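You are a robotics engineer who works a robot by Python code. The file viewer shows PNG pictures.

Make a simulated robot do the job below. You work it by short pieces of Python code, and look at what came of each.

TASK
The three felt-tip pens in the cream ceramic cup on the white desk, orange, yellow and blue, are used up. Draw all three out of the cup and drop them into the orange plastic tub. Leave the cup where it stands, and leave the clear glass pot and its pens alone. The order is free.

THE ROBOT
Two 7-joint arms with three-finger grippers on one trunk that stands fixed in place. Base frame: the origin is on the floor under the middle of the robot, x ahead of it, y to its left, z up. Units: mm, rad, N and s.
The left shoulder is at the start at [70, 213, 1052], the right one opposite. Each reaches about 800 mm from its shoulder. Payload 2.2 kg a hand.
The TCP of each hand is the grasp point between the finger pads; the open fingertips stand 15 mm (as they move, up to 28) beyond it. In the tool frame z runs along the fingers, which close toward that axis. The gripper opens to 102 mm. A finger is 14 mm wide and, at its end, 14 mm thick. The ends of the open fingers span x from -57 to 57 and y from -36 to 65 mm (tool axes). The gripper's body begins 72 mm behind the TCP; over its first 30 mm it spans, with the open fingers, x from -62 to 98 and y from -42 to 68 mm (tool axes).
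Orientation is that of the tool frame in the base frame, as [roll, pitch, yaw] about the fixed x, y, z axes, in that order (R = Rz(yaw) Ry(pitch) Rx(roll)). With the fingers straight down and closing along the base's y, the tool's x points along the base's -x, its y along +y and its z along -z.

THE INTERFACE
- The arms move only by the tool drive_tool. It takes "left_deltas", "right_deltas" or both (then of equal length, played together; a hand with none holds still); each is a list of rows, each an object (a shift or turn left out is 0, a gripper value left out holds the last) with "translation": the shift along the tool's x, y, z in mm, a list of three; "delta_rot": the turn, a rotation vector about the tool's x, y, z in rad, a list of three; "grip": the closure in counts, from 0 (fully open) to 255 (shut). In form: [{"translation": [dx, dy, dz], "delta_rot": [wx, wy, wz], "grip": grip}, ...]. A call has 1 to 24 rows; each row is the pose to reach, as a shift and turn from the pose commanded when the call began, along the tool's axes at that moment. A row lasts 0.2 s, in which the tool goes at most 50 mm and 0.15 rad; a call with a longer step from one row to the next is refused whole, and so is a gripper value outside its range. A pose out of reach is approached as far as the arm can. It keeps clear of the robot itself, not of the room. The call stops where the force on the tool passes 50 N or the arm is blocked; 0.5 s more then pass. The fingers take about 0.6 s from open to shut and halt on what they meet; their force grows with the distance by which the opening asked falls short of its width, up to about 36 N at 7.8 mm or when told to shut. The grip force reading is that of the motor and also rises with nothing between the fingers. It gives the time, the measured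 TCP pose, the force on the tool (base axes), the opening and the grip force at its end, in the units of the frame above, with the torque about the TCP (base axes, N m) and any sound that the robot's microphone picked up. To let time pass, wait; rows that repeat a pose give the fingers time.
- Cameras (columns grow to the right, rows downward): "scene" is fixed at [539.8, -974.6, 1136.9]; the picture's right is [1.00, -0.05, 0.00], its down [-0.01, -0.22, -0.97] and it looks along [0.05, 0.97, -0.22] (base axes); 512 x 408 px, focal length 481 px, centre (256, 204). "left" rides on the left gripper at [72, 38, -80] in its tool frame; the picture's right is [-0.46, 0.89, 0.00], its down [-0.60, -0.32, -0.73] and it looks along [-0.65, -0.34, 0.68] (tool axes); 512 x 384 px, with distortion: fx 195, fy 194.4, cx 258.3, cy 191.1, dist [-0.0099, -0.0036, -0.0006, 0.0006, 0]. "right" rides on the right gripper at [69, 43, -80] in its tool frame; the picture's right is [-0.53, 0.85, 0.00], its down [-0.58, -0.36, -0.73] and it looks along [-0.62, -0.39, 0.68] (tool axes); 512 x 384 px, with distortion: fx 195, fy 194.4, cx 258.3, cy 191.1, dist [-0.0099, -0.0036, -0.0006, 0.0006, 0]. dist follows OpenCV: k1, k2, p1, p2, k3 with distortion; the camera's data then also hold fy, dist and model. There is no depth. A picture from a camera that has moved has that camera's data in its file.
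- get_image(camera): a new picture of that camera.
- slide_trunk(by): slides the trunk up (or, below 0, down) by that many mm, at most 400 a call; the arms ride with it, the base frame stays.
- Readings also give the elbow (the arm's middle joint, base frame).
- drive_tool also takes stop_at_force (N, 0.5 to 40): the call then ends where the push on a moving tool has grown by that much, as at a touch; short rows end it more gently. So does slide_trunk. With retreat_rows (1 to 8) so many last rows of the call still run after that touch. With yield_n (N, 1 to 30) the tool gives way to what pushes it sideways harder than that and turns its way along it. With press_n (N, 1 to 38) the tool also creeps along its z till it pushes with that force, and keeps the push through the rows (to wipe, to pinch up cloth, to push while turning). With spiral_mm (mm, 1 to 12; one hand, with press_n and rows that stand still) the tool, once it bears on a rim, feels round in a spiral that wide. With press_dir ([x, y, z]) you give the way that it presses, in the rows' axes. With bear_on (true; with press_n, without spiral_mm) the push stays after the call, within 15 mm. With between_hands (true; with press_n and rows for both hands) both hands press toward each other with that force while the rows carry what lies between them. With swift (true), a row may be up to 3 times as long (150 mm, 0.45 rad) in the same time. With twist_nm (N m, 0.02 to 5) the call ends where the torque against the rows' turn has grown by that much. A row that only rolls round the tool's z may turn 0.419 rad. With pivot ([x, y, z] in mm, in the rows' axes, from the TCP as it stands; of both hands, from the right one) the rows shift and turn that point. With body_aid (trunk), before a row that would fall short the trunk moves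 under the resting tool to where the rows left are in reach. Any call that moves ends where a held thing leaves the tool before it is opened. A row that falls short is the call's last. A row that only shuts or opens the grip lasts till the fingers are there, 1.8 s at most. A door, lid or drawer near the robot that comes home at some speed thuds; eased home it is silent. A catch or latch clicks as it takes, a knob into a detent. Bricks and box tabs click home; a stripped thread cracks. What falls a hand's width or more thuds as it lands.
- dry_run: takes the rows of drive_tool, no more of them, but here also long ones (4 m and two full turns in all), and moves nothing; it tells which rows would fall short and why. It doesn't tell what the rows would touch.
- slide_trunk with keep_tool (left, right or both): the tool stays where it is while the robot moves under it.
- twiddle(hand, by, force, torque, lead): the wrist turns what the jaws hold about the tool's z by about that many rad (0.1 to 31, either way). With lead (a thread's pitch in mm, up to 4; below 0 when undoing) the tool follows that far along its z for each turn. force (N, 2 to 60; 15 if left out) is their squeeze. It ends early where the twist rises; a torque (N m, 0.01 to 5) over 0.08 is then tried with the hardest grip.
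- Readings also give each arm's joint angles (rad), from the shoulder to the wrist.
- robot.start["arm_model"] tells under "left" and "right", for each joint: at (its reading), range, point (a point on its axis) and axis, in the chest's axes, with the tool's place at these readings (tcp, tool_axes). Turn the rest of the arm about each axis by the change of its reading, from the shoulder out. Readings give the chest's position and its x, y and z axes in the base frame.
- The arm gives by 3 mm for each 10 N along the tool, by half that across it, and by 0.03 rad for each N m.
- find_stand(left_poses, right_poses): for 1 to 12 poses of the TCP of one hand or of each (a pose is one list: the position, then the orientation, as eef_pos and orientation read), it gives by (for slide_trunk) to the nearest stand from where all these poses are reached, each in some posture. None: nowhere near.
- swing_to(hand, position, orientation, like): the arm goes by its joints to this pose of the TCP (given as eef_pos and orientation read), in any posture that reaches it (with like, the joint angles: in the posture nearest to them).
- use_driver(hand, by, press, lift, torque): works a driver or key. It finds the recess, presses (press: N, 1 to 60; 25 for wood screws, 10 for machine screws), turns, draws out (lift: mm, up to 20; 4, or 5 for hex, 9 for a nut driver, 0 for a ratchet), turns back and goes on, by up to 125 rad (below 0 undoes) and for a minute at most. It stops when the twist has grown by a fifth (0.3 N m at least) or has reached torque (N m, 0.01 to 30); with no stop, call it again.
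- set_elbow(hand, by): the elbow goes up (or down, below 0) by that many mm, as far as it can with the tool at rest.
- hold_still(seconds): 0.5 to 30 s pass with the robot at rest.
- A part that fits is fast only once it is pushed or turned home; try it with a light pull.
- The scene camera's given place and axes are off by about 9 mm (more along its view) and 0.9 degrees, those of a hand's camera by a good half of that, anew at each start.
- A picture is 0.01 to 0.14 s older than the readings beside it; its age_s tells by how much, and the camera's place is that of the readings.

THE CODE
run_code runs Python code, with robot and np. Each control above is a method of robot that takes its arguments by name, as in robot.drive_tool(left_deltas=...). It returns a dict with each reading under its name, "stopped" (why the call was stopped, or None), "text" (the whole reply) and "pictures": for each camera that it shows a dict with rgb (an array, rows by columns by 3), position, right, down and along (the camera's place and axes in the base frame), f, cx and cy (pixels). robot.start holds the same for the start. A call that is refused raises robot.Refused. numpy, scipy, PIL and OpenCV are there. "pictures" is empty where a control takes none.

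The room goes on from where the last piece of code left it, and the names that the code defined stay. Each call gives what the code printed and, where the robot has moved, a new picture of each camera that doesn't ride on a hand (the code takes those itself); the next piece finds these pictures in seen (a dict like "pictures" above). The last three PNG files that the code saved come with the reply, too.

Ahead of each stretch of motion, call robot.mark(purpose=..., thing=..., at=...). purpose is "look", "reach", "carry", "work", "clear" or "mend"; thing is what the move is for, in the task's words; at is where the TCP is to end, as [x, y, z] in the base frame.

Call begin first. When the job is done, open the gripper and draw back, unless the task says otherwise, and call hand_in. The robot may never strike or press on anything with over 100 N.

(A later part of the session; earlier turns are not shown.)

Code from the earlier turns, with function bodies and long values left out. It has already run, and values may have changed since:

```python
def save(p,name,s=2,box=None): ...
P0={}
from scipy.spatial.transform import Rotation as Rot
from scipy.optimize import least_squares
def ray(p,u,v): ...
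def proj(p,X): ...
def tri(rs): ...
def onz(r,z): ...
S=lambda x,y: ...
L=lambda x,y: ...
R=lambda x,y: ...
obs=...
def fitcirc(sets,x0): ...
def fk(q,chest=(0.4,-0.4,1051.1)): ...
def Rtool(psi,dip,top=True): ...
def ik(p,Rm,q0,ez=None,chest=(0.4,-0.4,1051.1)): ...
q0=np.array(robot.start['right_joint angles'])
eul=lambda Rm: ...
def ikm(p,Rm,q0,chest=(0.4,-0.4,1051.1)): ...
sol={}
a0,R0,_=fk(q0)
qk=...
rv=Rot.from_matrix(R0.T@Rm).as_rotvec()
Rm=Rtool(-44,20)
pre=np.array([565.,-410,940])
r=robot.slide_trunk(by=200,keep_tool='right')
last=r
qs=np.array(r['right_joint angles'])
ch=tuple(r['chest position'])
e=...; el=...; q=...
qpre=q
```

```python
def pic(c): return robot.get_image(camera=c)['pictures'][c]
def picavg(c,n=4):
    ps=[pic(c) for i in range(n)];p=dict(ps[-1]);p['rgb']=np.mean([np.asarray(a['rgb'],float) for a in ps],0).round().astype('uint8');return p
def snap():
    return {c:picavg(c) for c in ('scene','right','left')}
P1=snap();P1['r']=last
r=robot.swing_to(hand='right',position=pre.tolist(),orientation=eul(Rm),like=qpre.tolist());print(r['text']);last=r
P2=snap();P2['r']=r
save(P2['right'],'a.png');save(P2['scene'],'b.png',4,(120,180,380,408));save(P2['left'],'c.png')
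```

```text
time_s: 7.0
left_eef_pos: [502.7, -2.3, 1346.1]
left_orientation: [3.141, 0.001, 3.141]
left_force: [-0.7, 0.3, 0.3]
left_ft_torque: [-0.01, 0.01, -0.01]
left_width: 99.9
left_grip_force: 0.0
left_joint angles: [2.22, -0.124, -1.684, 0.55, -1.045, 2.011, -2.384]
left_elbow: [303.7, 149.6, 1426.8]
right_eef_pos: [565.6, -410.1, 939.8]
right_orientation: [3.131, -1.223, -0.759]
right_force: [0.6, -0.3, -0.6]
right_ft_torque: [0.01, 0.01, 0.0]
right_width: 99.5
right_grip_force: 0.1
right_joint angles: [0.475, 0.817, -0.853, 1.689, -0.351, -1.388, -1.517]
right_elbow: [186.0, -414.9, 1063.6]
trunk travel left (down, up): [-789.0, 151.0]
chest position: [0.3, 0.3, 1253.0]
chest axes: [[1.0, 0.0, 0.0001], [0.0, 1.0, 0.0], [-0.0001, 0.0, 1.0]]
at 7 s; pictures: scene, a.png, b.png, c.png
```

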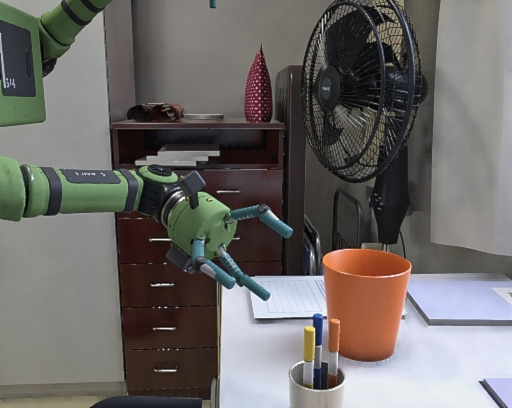

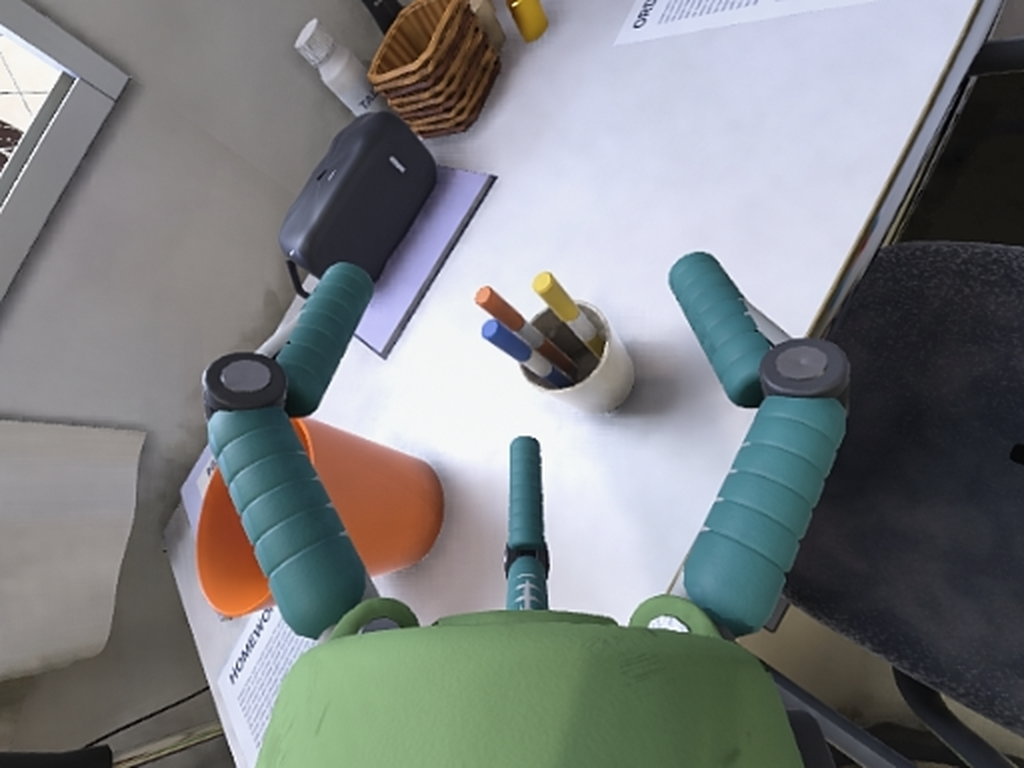

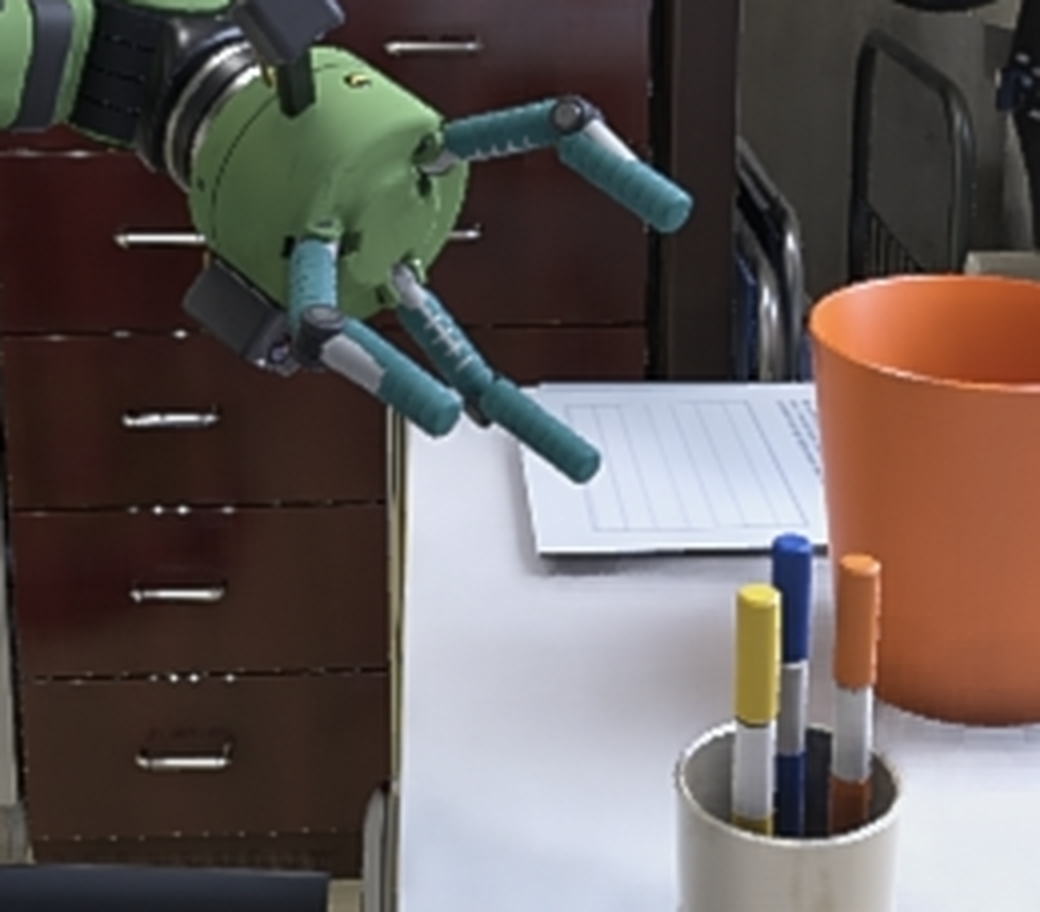

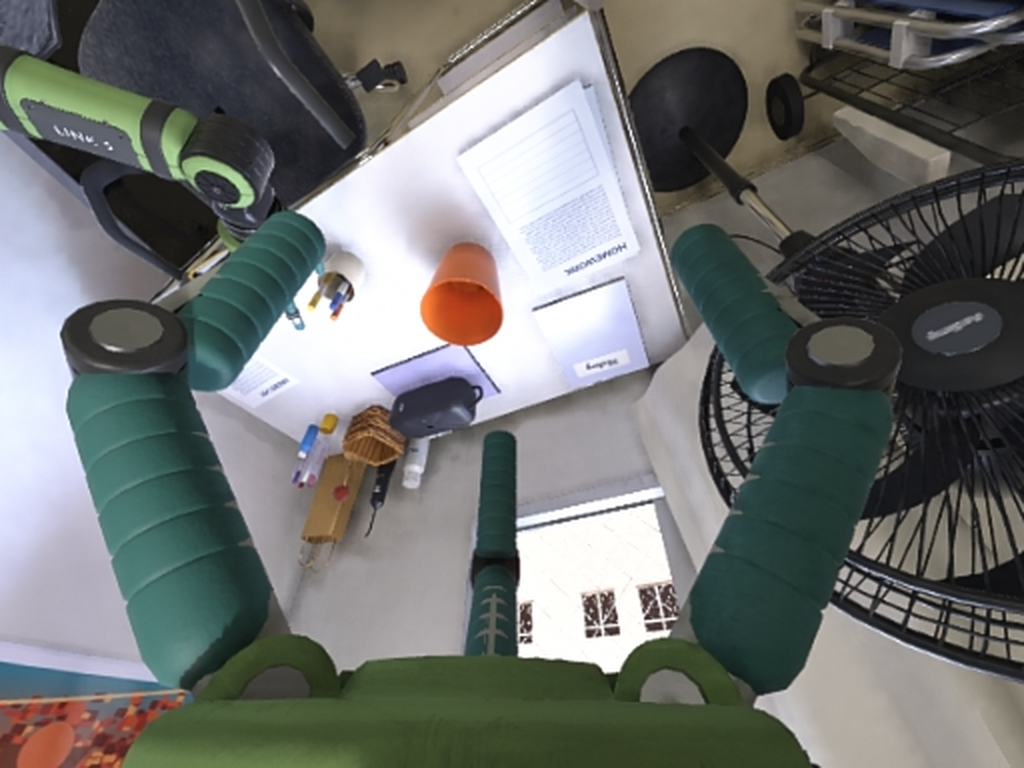

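```python
save(P2['right'],'a.png',10,(228,125,325,215));save(P2['scene'],'b.png',8,(185,195,305,310));save(P1['scene'],'c.png',7,(0,50,145,150))
```

```text
at 7 s; pictures: a.png, b.png, c.png
```

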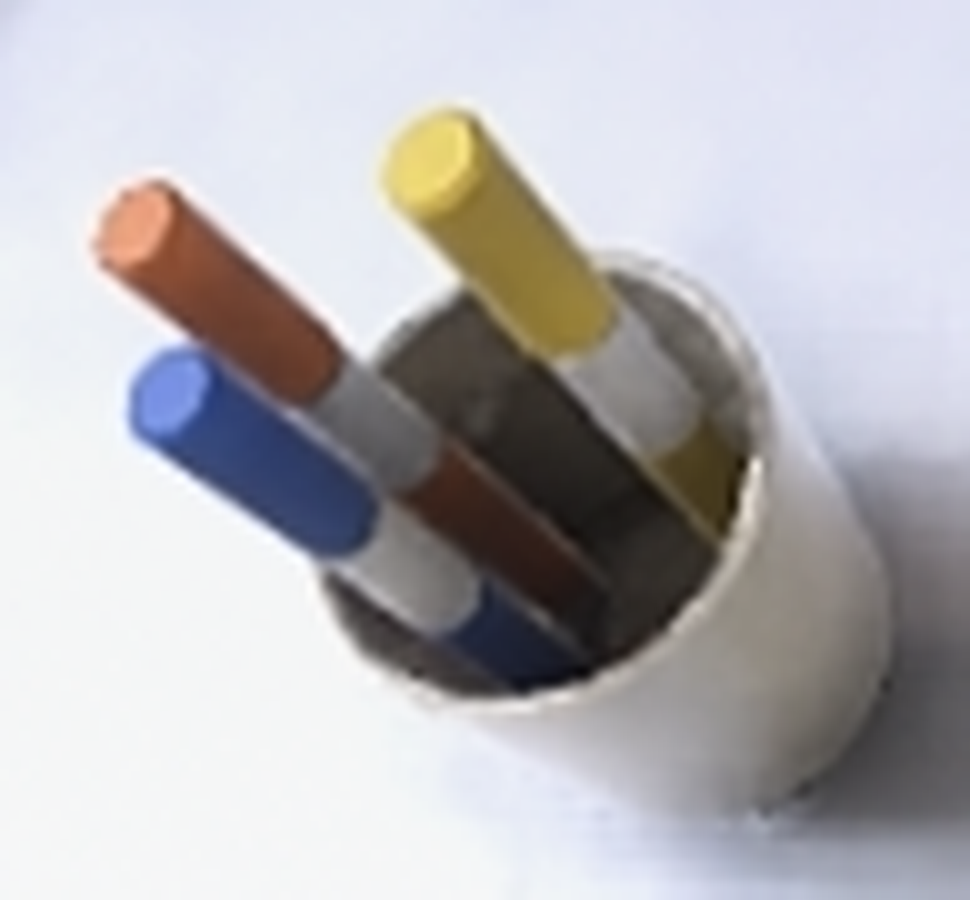

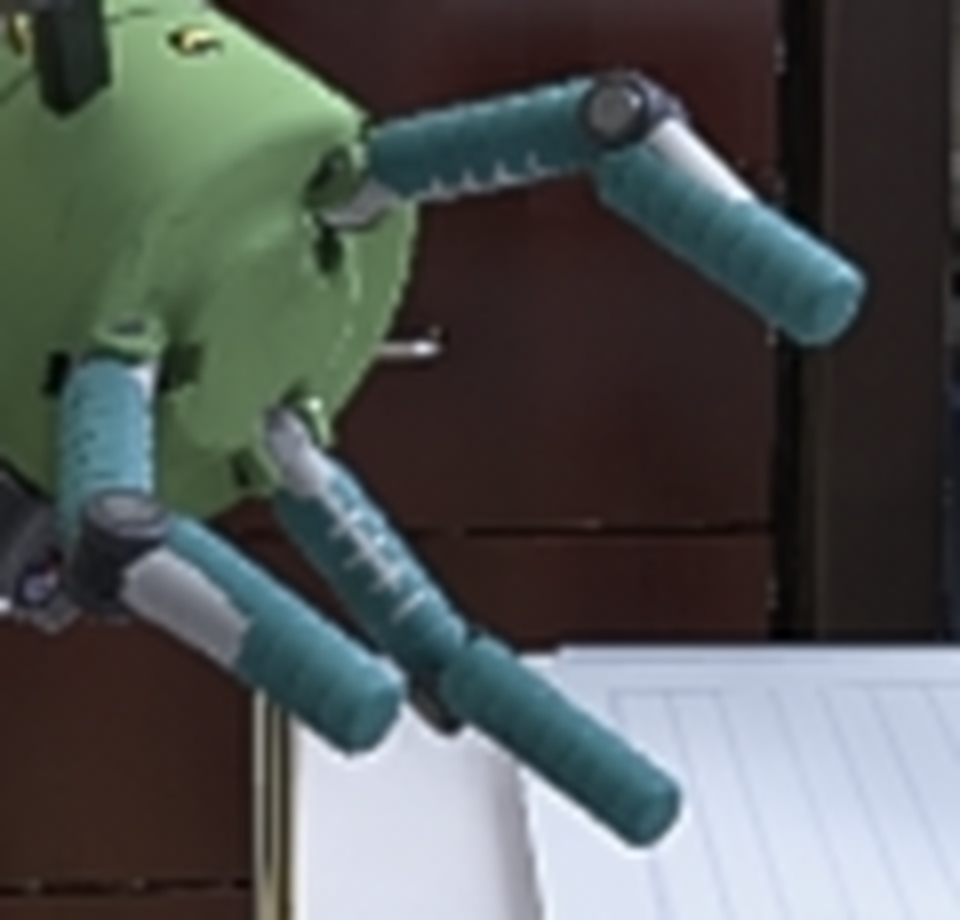

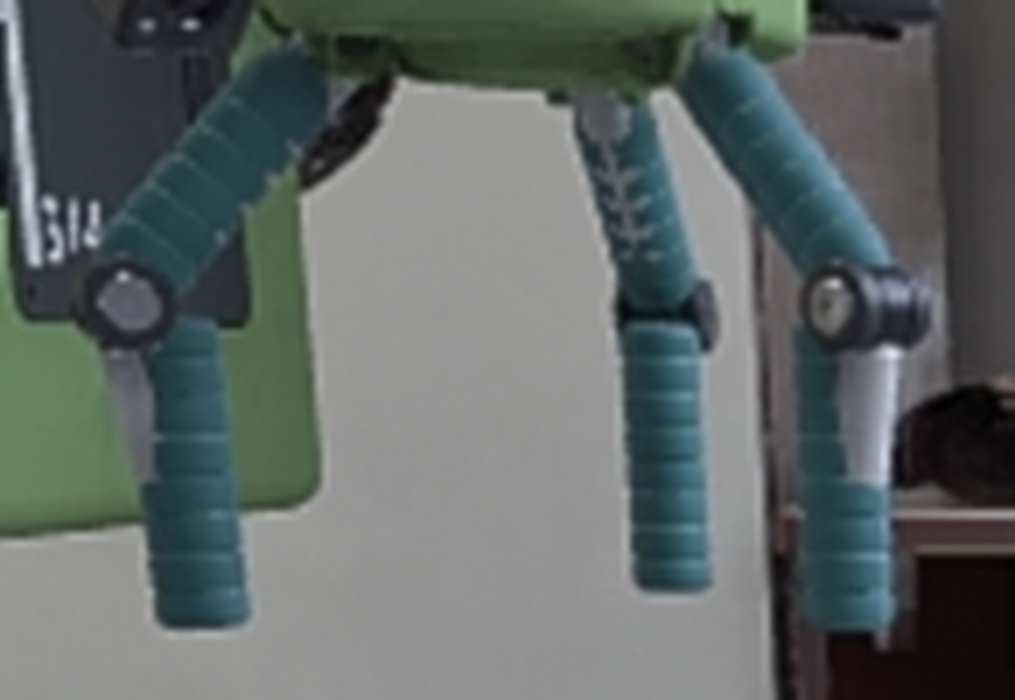

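```python
save(P2['right'],'a.png',10,(130,120,200,215));save(P2['right'],'b.png',10,(325,115,395,210));save(P2['right'],'c.png',10,(235,205,295,295))
```

```text
at 7 s; pictures: a.png, b.png, c.png
```

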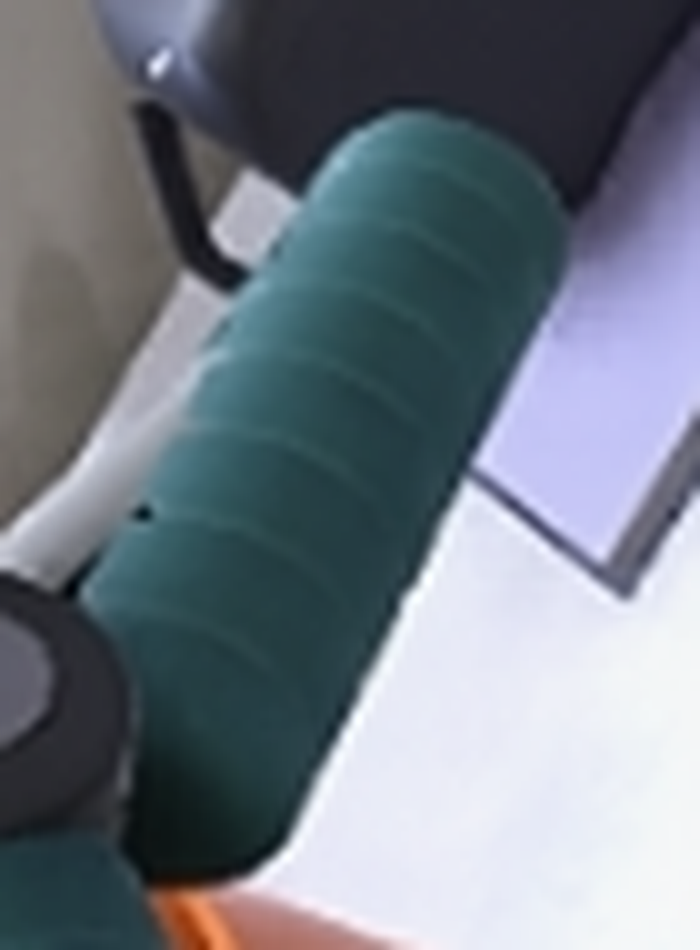

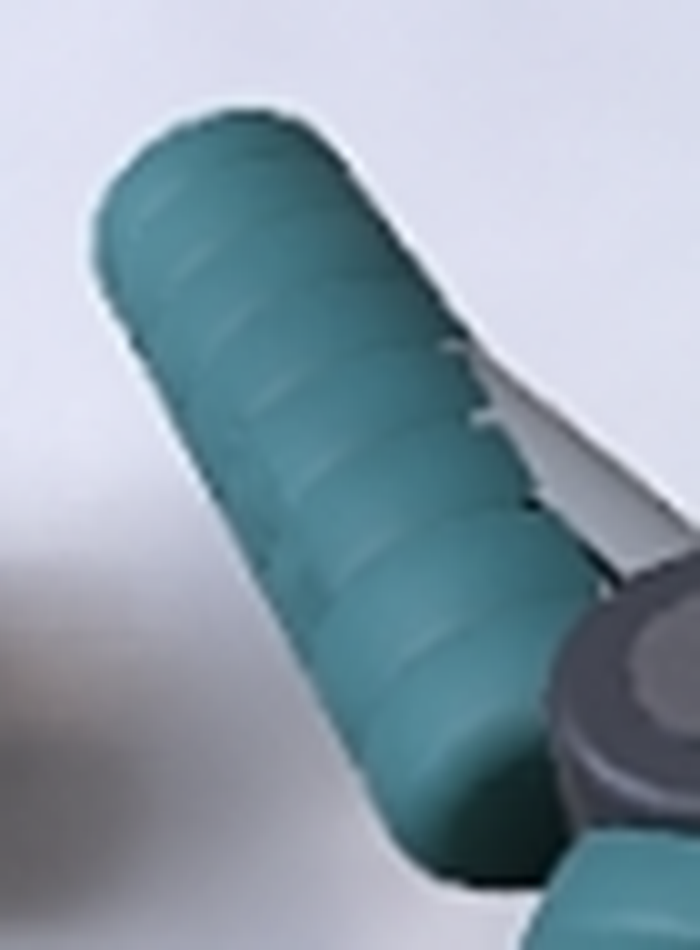

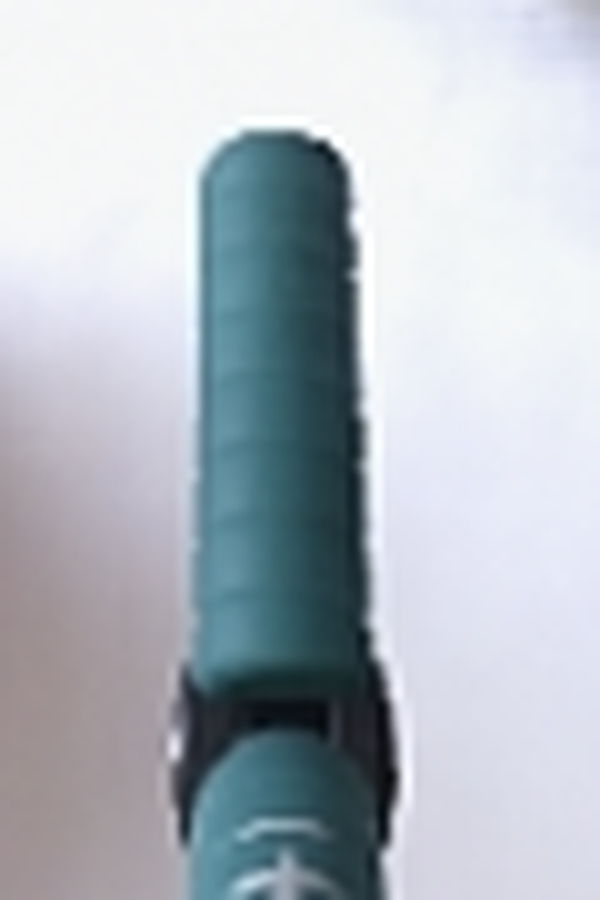

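```python
def pose(r,h='right'): return np.array(r[h+'_eef_pos']),Rot.from_euler('xyz',r[h+'_orientation']).as_matrix()
def corr(p,c):
    B=np.stack([p['right'],p['down'],p['along']],1);q=dict(p)
    q['position']=p['position']+B@c[:3];B2=B@Rot.from_rotvec(c[3:]).as_matrix()
    q['right'],q['down'],q['along']=B2.T;return q
def cr(x0,y0,s): return lambda x,y:(x0+x/s,y0+y/s)
OB=[] # (cam,pic,name,uv,sigma)
for k,v in obs.items():
    for c,uv in zip(['scene','left','right'],v): OB.append((c,P0[c],k,uv,0.4 if k[1]=='t' else 1.0))
f=cr(228,125,10)
for k,uv in dict(yt=(430,162),bt=(170,397),ot=(137,228),yc=(572,313),bc=(338,513),oc=(305,363)).items(): OB.append(('right',P2['right'],k,f(*uv),0.4 if k[1]=='t' else 1.0))
ang={'A':-30,'B':90,'C':210}
FB=[]
for k,uv in dict(A=cr(130,120,10)(448,195),B=cr(325,115,10)(218,198),C=cr(235,205,10)(276,172)).items(): FB.append(('right',P2['right'],P2['r'],k,uv,0.8))
for k,uv in dict(A=(835,308),B=(376,716),C=(656,815)).items(): FB.append(('scene',P2['scene'],P2['r'],k,cr(185,195,8)(*uv),0.6))
for k,uv in dict(A=(203,627),B=(672,590),C=(848,630)).items(): FB.append(('scene',P1['scene'],P1['r'],k,cr(0,50,7)(*uv),0.8))
names=list(obs);ci={'scene':0,'left':1,'right':2}
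def res(x):
    C=x[:18].reshape(3,6);X=x[20:].reshape(-1,3);out=[]
    for c,p,k,uv,s in OB: out+=list((proj(corr(p,C[ci[c]]),X[names.index(k)])[0]-uv)/s)
    for c,p,r,k,uv,s in FB:
        t,Rm=pose(r);a=np.radians(ang[k]);rr=r['right_width']/2+7+x[18]
        out+=list((proj(corr(p,C[ci[c]]),t+Rm@[rr*np.cos(a),rr*np.sin(a),15+x[19]])[0]-uv)/s)
    out+=list(C[0]/[5,5,9,.01,.01,.01])+list(C[1]/[3,3,4,.006,.006,.006])+list(C[2]/[3,3,4,.006,.006,.006])+[x[18]/1.5,x[19]/1.5]
    return np.array(out)
x0=np.r_[np.zeros(20),np.tile([640,-450,850.],len(names))]
s=least_squares(res,x0,x_scale='jac');CC=s.x[:18].reshape(3,6);print(CC,s.x[18:20]);PT=dict(zip(names,s.x[20:].reshape(-1,3)))
sd=np.sqrt(np.diag(np.linalg.inv(s.jac.T@s.jac)))
for i,k in enumerate(names):print(k,PT[k],sd[20+3*i:23+3*i])
print(s.fun.round(1))
```

```text
[[ -4.11   -4.374 -19.089   0.015   0.003  -0.001]
 [  1.13    0.897   0.688  -0.002   0.003  -0.   ]
 [ -3.225  -2.883 -10.695  -0.002   0.008  -0.001]] [ 1.237 -1.135]
yt [ 626.803 -464.143  878.759] [0.842 0.634 0.752]
bt [ 643.514 -428.964  878.42 ] [0.905 0.608 0.784]
ot [ 661.325 -445.809  878.586] [0.928 0.63  0.762]
yc [ 627.124 -465.11   839.009] [1.217 1.092 1.333]
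bc [ 643.765 -429.99   838.865] [1.315 1.11  1.415]
oc [ 660.941 -446.191  839.081] [1.342 1.137 1.374]
rim [ 640.752 -449.586  807.453] [1.472 1.873 1.667]
[-0.   0.1  0.1 -0.   0.8  0.2 -0.1  0.1 -0.   0.2  0.  -0.1 -0.6  0.7
 -0.2  0.4  0.8  0.1  0.2 -0.2  0.1 -0.4 -0.6  0.1  0.1 -0.2  0.3 -0.3
 -0.2  0.2 -0.1  0.1 -0.  -0.5 -0.2  0.7 -0.  -0.2  0.5 -0.  -0.7 -0.1
  0.3 -0.2 -0.1 -0.  -0.4 -0.3  0.   0.1  0.1  0.  -0.2  0.2 -0.3  0.4
  0.1 -0.1 -0.3 -0.7  0.1 -0.3  0.1 -0.1  1.5 -0.7  0.   0.2  0.1  0.2
 -1.  -0.6 -0.8 -0.9 -2.1  1.5  0.3 -0.1  0.4  0.3  0.2 -0.3  0.6 -0.1
 -1.1 -1.  -2.7 -0.3  1.3 -0.2  0.8 -0.8]
at 7 s; pictures: none, as the robot has not moved
```

```python
from scipy.spatial.transform import Slerp
cmd=[pre.copy(),Rtool(-44,20)]
def rows_of(path):
    p0,R0=cmd;rows=[]
    for p,Rm,g in path:
        d=dict(translation=(R0.T@(np.array(p)-p0)).tolist(),delta_rot=Rot.from_matrix(R0.T@Rm).as_rotvec().tolist())
        if g is not None:d['grip']=int(g)
        rows.append(d)
    return rows
def drive(path,**kw):
    global last
    r=robot.drive_tool(right_deltas=rows_of(path),**kw);last=r
    if r['stopped']: cmd[:]=pose(r)
    else: cmd[:]=[np.array(path[-1][0]),path[-1][1]]
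    t,Rm=pose(r)
    print('stopped',r['stopped'],'t',r['time_s'],'pos',t,'err',t-path[-1][0],Rot.from_matrix(Rm@path[-1][1].T).as_rotvec(),'F',r['right_force'],'w',r['right_width'],'gf',r['right_grip_force'],'elbow',r['right_elbow'],'q',r['right_joint angles'],'chest',r['chest position'][2],[l for l in r['text'].split('\n') if not l.startswith(('left_','right_','chest','trunk','time'))])
    return r
def line(p1,R1,n,g=None,start=None,ease=True):
    p0,R0=start or cmd;sl=Slerp([0,1],Rot.from_matrix([R0,R1]));out=[]
    for i in range(1,n+1):
        s=i/n
        if ease:s=0.5*s+0.5*(3*s*s-2*s**3)
        out.append((p0+(np.array(p1)-p0)*s,sl(min(s,1)).as_matrix(),g))
    return out
def tcp_for(pen,Rm,zc=13,yc=4.7): return np.array(pen)-Rm@[0,yc,zc]
Ry=Rtool(-44,20);peny=np.array([627,-464.4,854])
robot.mark(purpose='reach',thing='yellow felt-tip pen',at=tcp_for(peny,Ry).tolist())
r=drive(line(tcp_for(peny,Ry,52),Ry,5,168))
P3=snap();P3['r']=r
save(P3['right'],'a.png',5,(160,100,360,300));save(P3['scene'],'b.png',6,(220,270,370,408))
```

```text
stopped None t 8.6 pos [ 595.  -425.5  871.7] err [-0.115  1.575 -0.085] [-0.004 -0.001 -0.001] F [-0.5, 0.1, 0.3] w 32.6 gf 0.0 elbow [209.1, -386.3, 1041.6] q [0.511, 0.677, -0.897, 1.314, -0.456, -1.164, -1.391] chest 1253.0 ["right joints allow a turn about the tool's z of: [5.236, -2.443]"]
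at 9 s; pictures: scene, a.png, b.png
```

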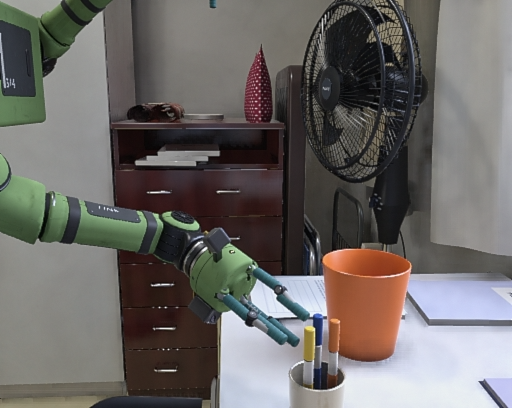

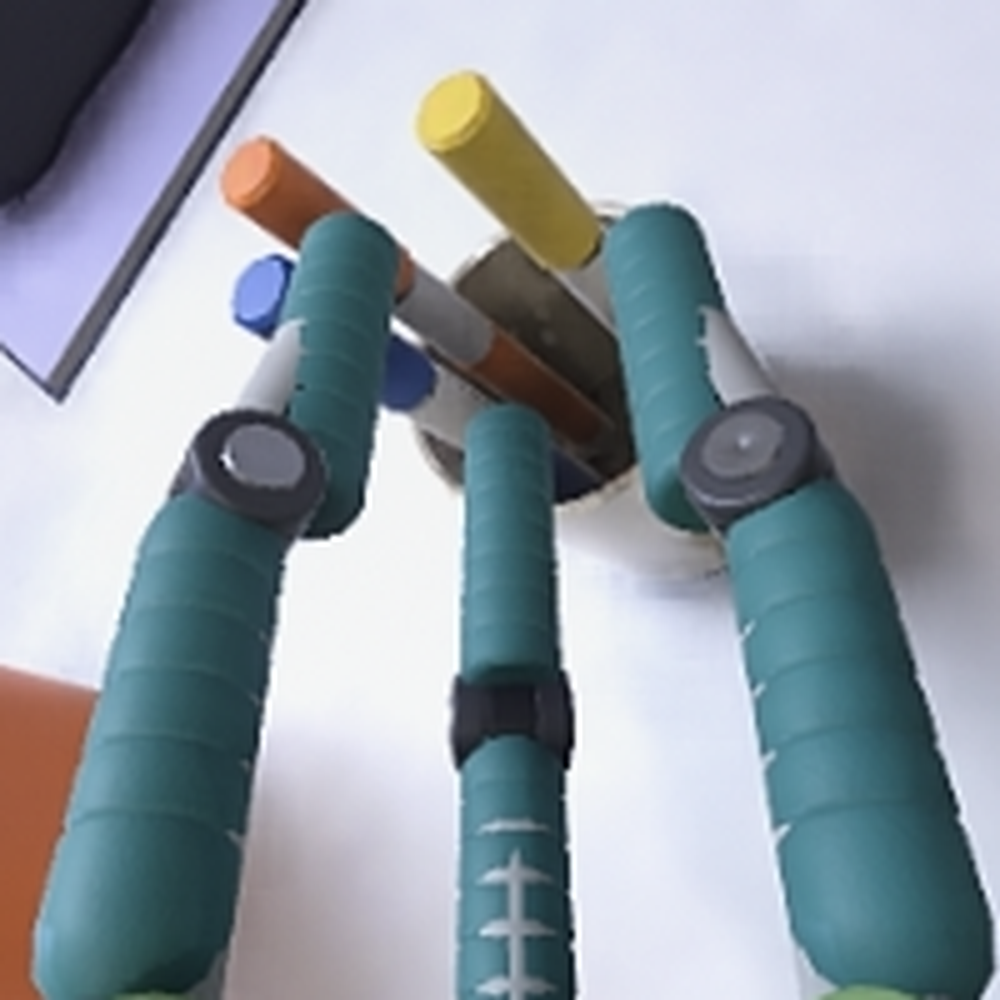

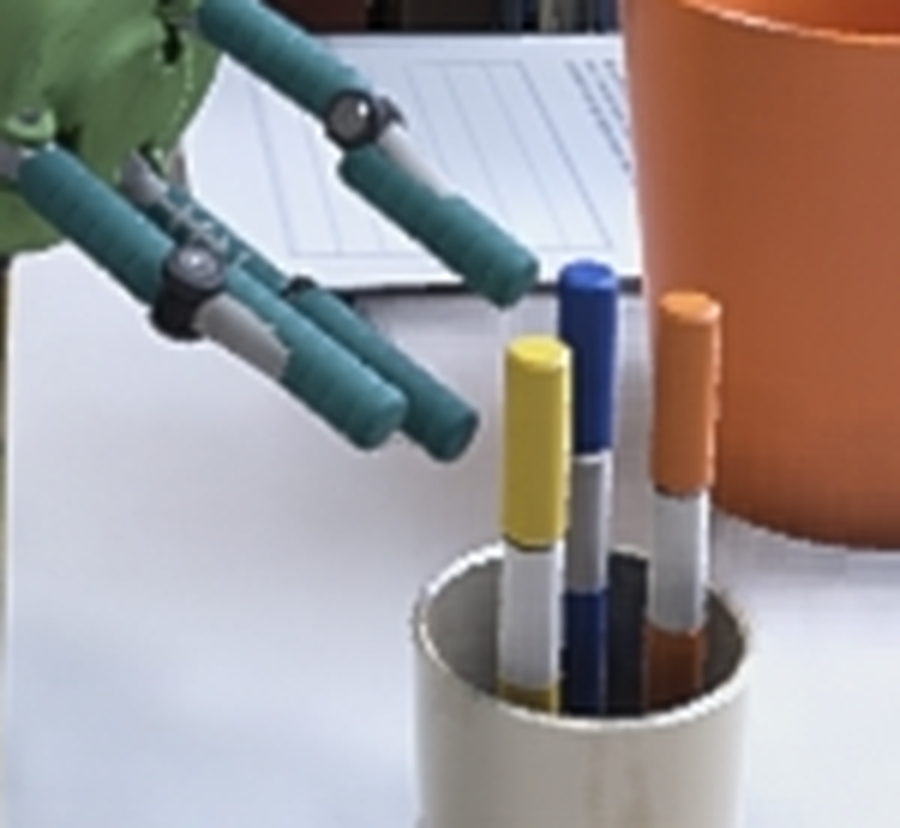

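```python
fr=cr(160,100,5);fs=cr(220,270,6)
t,Rm=pose(P3['r'])
new=dict(yt=((450,109),(538,351)),bt=((258,292),(588,273)),ot=((247,172),(690,305)),A=((350,248),(520,281)),B=((651,241),(387,423)),C=((505,425),(458,436)))
for k,(a,b) in new.items():
    X,e=tri([ray(corr(P3['right'],CC[2]),*fr(*a)),ray(corr(P3['scene'],CC[0]),*fs(*b))]);print(k,X,np.round(e,1),'tool',Rm.T@(X-t))
```

```text
yt [ 626.706 -465.381  879.358] [0.1 0.1] tool [24.312  6.622 44.939]
bt [ 643.1   -430.453  879.418] [0. 0.] tool [ 20.215 -29.875  33.113]
ot [ 661.064 -446.931  879.181] [0.5 0.5] tool [ 28.253 -30.531  56.119]
A [ 626.774 -441.086  882.856] [0.2 0.2] tool [ 21.934 -10.872  27.887]
B [ 597.274 -461.778  862.754] [0.1 0.1] tool [ 0.63  24.461 28.329]
C [ 616.484 -431.774  843.716] [0.7 0.7] tool [-19.592 -10.506  28.104]
at 9 s; pictures: none, as the robot has not moved
```

```python
g=tcp_for(peny,Ry,12)
r=drive(line(g,Ry,4,168)+[(g,Ry,212)])
P4=snap();P4['r']=r
save(P4['right'],'a.png',5,(160,100,360,300));save(P4['scene'],'b.png',6,(220,270,370,408))
```

```text
stopped None t 10.4 pos [ 622.  -453.6  857. ] err [-0.153 -0.414 -1.104] [-0.003  0.001 -0.002] F [-0.4, 0.4, -0.1] w 17.4 gf 10.5 elbow [229.2, -370.3, 1044.8] q [0.588, 0.616, -0.904, 1.07, -0.478, -1.005, -1.353] chest 1253.0 ["right joints allow a turn about the tool's z of: [6.283, -2.443]"]
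at 10 s; pictures: scene, a.png, b.png
```

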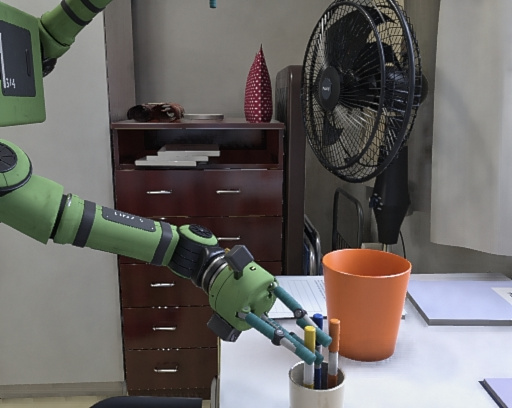

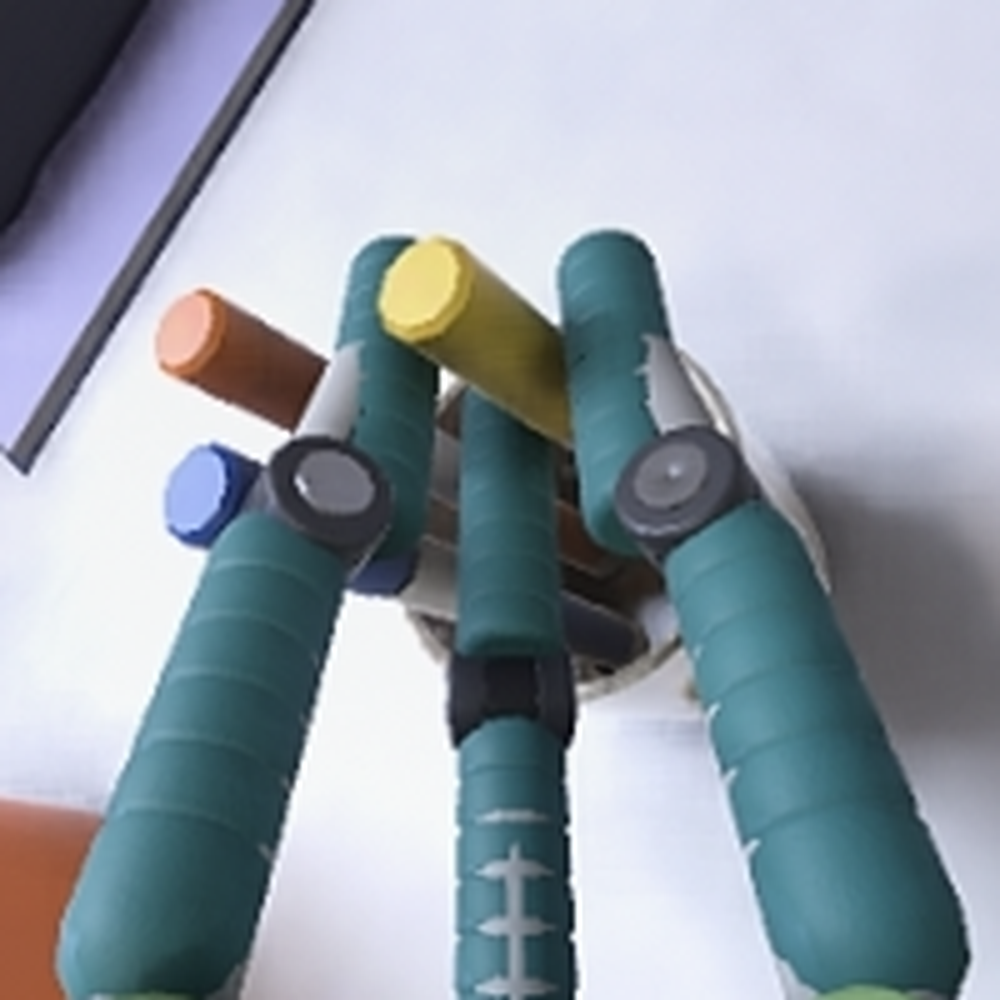

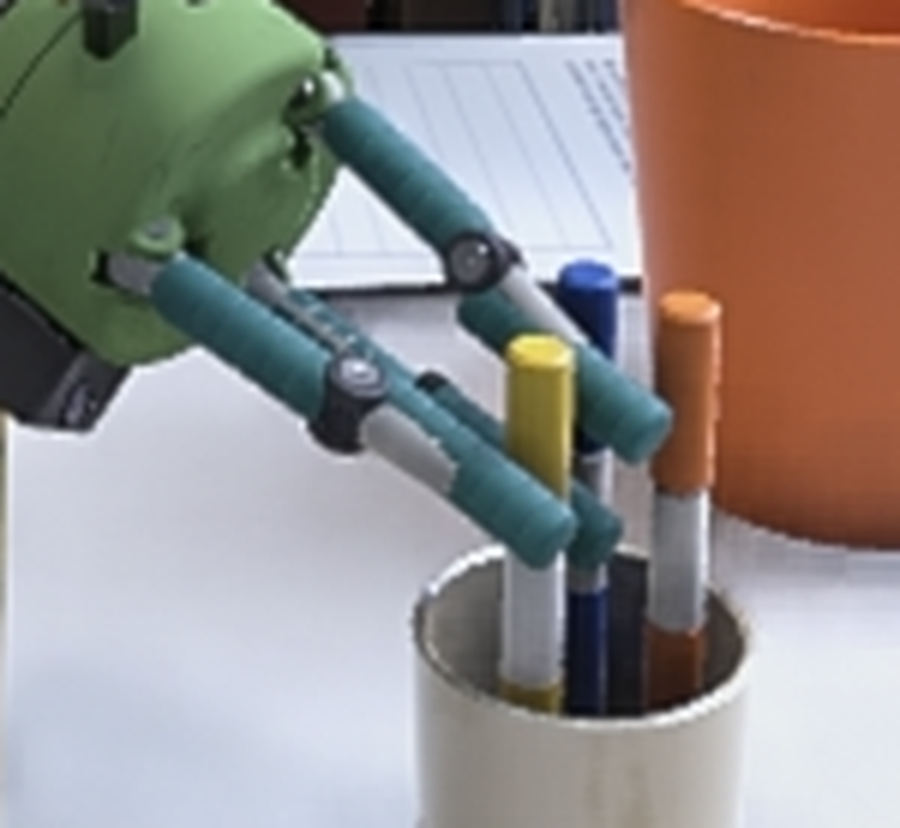

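```python
sc=[(300+x/5,230+y/5) for x,y in [(111,155),(170,105),(280,94),(430,110),(530,150),(557,183),(500,222),(390,236),(250,222),(150,192)]]
le=[(180+x/8,140+y/8) for x,y in [(141,465),(200,380),(340,353),(480,398),(556,500),(500,588),(380,617),(220,572)]]
ri=[(350+x/8,120+y/8) for x,y in [(500,385),(600,373),(700,395),(742,460),(690,560),(610,620)]]
tub,e=fitcirc([(corr(P0['scene'],CC[0]),sc),(corr(P0['left'],CC[1]),le),(corr(P0['right'],CC[2]),ri)],[760,-240,875,70]);print(tub,e)
assert np.linalg.norm(tub[:3]-[759,-243,877])<15
def spline(pts,psis,step,g,dip=20,rad=40):
    # polyline with rounded corners, eased at both ends
    pts=[np.r_[p,a] for p,a in zip(pts,psis)];D=[pts[0]]
    for a,b,c in zip(pts,pts[1:],pts[2:]):
        la,lc=np.linalg.norm((a-b)[:3]),np.linalg.norm((c-b)[:3])
        u=b+(a-b)*min(rad/la,.5);w=b+(c-b)*min(rad/lc,.5)
        D+=[(1-s)**2*u+2*s*(1-s)*b+s*s*w for s in np.linspace(0,1,12)]
    D=np.array(D+[pts[-1]]);l=np.r_[0,np.cumsum(np.linalg.norm(np.diff(D[:,:3],axis=0),axis=1)+1e-9)]
    n=max(4,int(np.ceil(l[-1]/step+2)));w=np.ones(n);w[[0,-1]]=.33;w[[1,-2]]=.67
    ss=np.cumsum(w)/w.sum()*l[-1]
    Q=np.stack([np.interp(ss,l,D[:,i]) for i in range(4)],1)
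    return [(a[:3],Rtool(a[3],dip),g) for a in Q]
Rt=Rtool(-15,20)
over=tcp_for([tub[0],tub[1],1035],Rt,12)
p0=cmd[0]
path=spline([p0,p0+[0,0,190],over],[-44,-44,-15],36,214,rad=35)
print(len(path),robot.dry_run(right_deltas=rows_of(path))['text'])
robot.mark(purpose='carry',thing='yellow felt-tip pen',at=(over-[0,0,115]).tolist())
r=drive(path)
P5=snap();P5['r']=r
save(P5['right'],'a.png');save(P5['scene'],'b.png',3,(200,100,450,408))
```

```text
[ 757.803 -240.742  884.209   71.487] [0.794 0.276 0.141 0.303 0.772 0.2   0.041 0.239 0.064 0.605 0.402 0.047
 0.067 0.368 0.136 0.057 0.191 0.861 0.643 0.82  0.792 0.5   1.082 0.832]
14 every row is in reach
stopped None t 13.8 pos [ 747.2 -232.7 1039.6] err [-0.927  0.583  0.496] [-0.004  0.002  0.002] F [0.4, 0.2, -0.7] w 17.2 gf 13.7 elbow [310.0, -321.3, 1102.1] q [0.958, 0.438, -0.955, 1.248, -0.117, -0.962, -1.962] chest 1253.0 ["right joints allow a turn about the tool's z of: [3.491, -2.094]"]
at 14 s; pictures: scene, a.png, b.png
```

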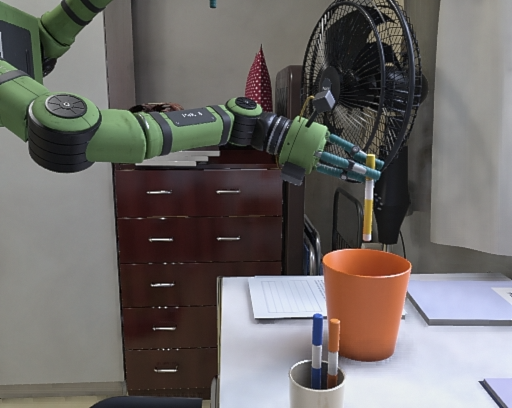

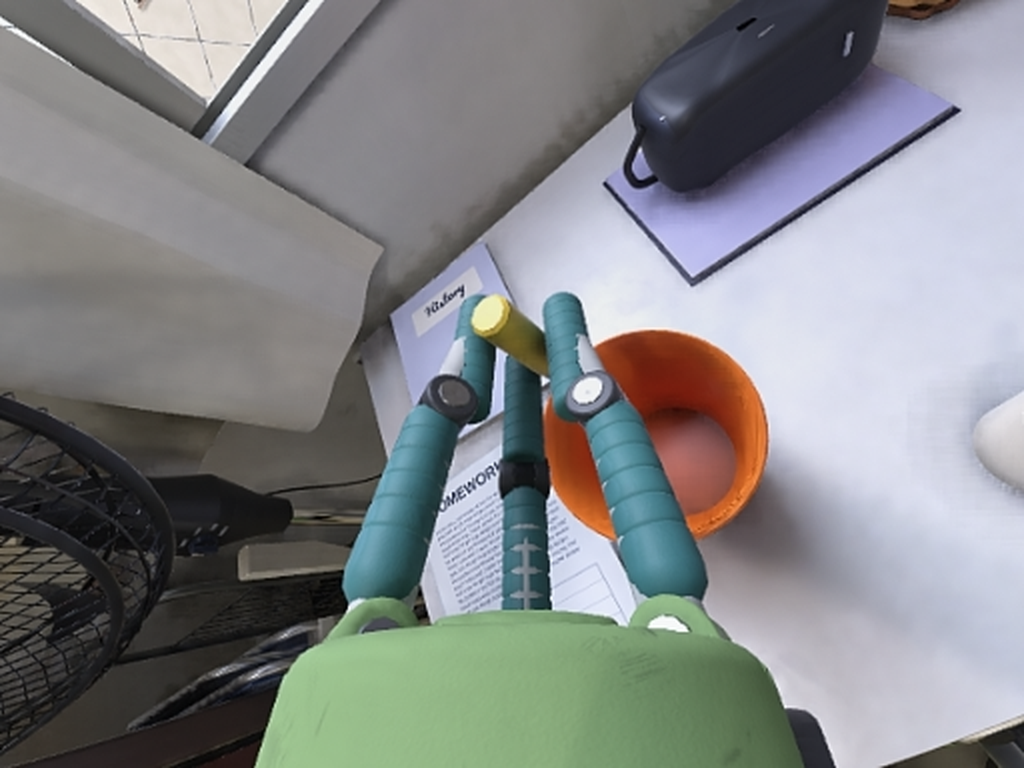

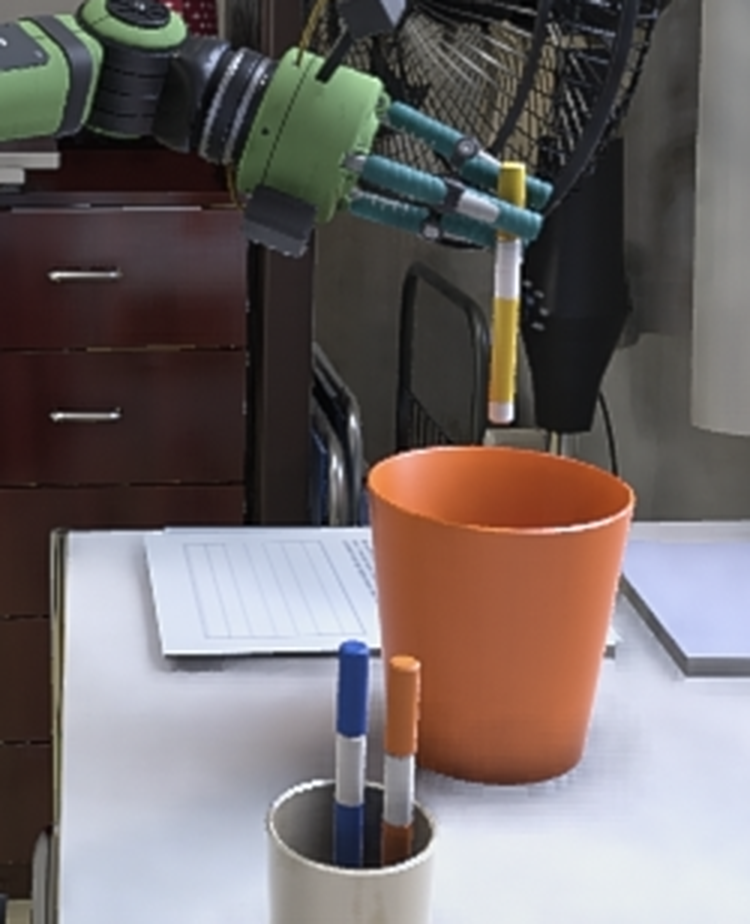

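```python
low=tcp_for([tub[0],tub[1],916],Rt,12)
r=drive(spline([cmd[0],low],[-15,-15],36,214))
assert not r['stopped']
robot.mark(purpose='clear',thing='yellow felt-tip pen',at=low.tolist())
r=drive([(low,Rt,168)])
P6=snap();save(P6['right'],'a.png')
```

```text
stopped None t 15.6 pos [ 747.8 -232.5  919.7] err [-0.327  0.783 -0.404] [-0.005 -0.002  0.003] F [0.2, 0.5, -0.6] w 17.2 gf 13.2 elbow [305.7, -279.2, 1070.5] q [0.855, 0.291, -0.99, 0.866, -0.431, -0.695, -1.66] chest 1253.0 ["right joints allow a turn about the tool's z of: [4.189, -2.269]"]
stopped None t 16.1 pos [ 748.9 -231.9  921.1] err [0.773 1.383 0.996] [-0.005 -0.002  0.001] F [-0.4, -0.4, -0.1] w 32.4 gf 0.1 elbow [305.7, -279.2, 1070.5] q [0.857, 0.293, -0.99, 0.869, -0.426, -0.696, -1.663] chest 1253.0 ["right joints allow a turn about the tool's z of: [4.189, -2.269]"]
at 16 s; pictures: scene, a.png
```

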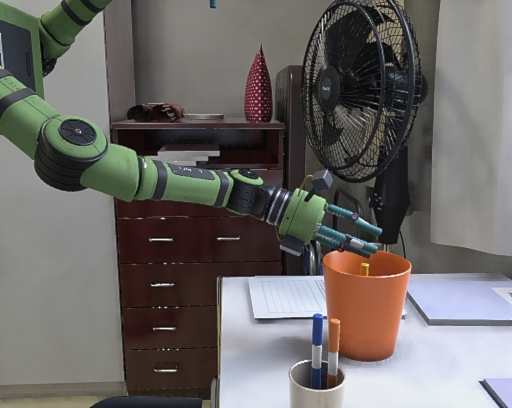

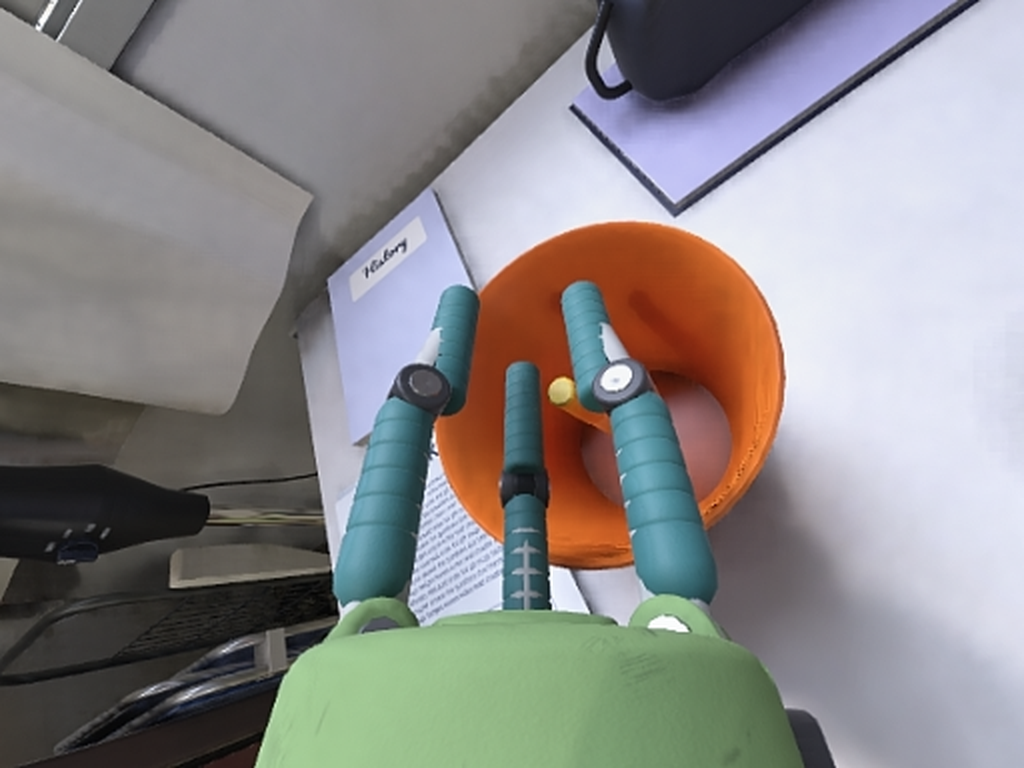

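```python
P6=snap();P6['r']=last;save(P6['right'],'a.png',5,(210,100,410,300));save(P6['scene'],'b.png',6,(280,220,420,408))
```

```text
at 16 s; pictures: a.png, b.png
```

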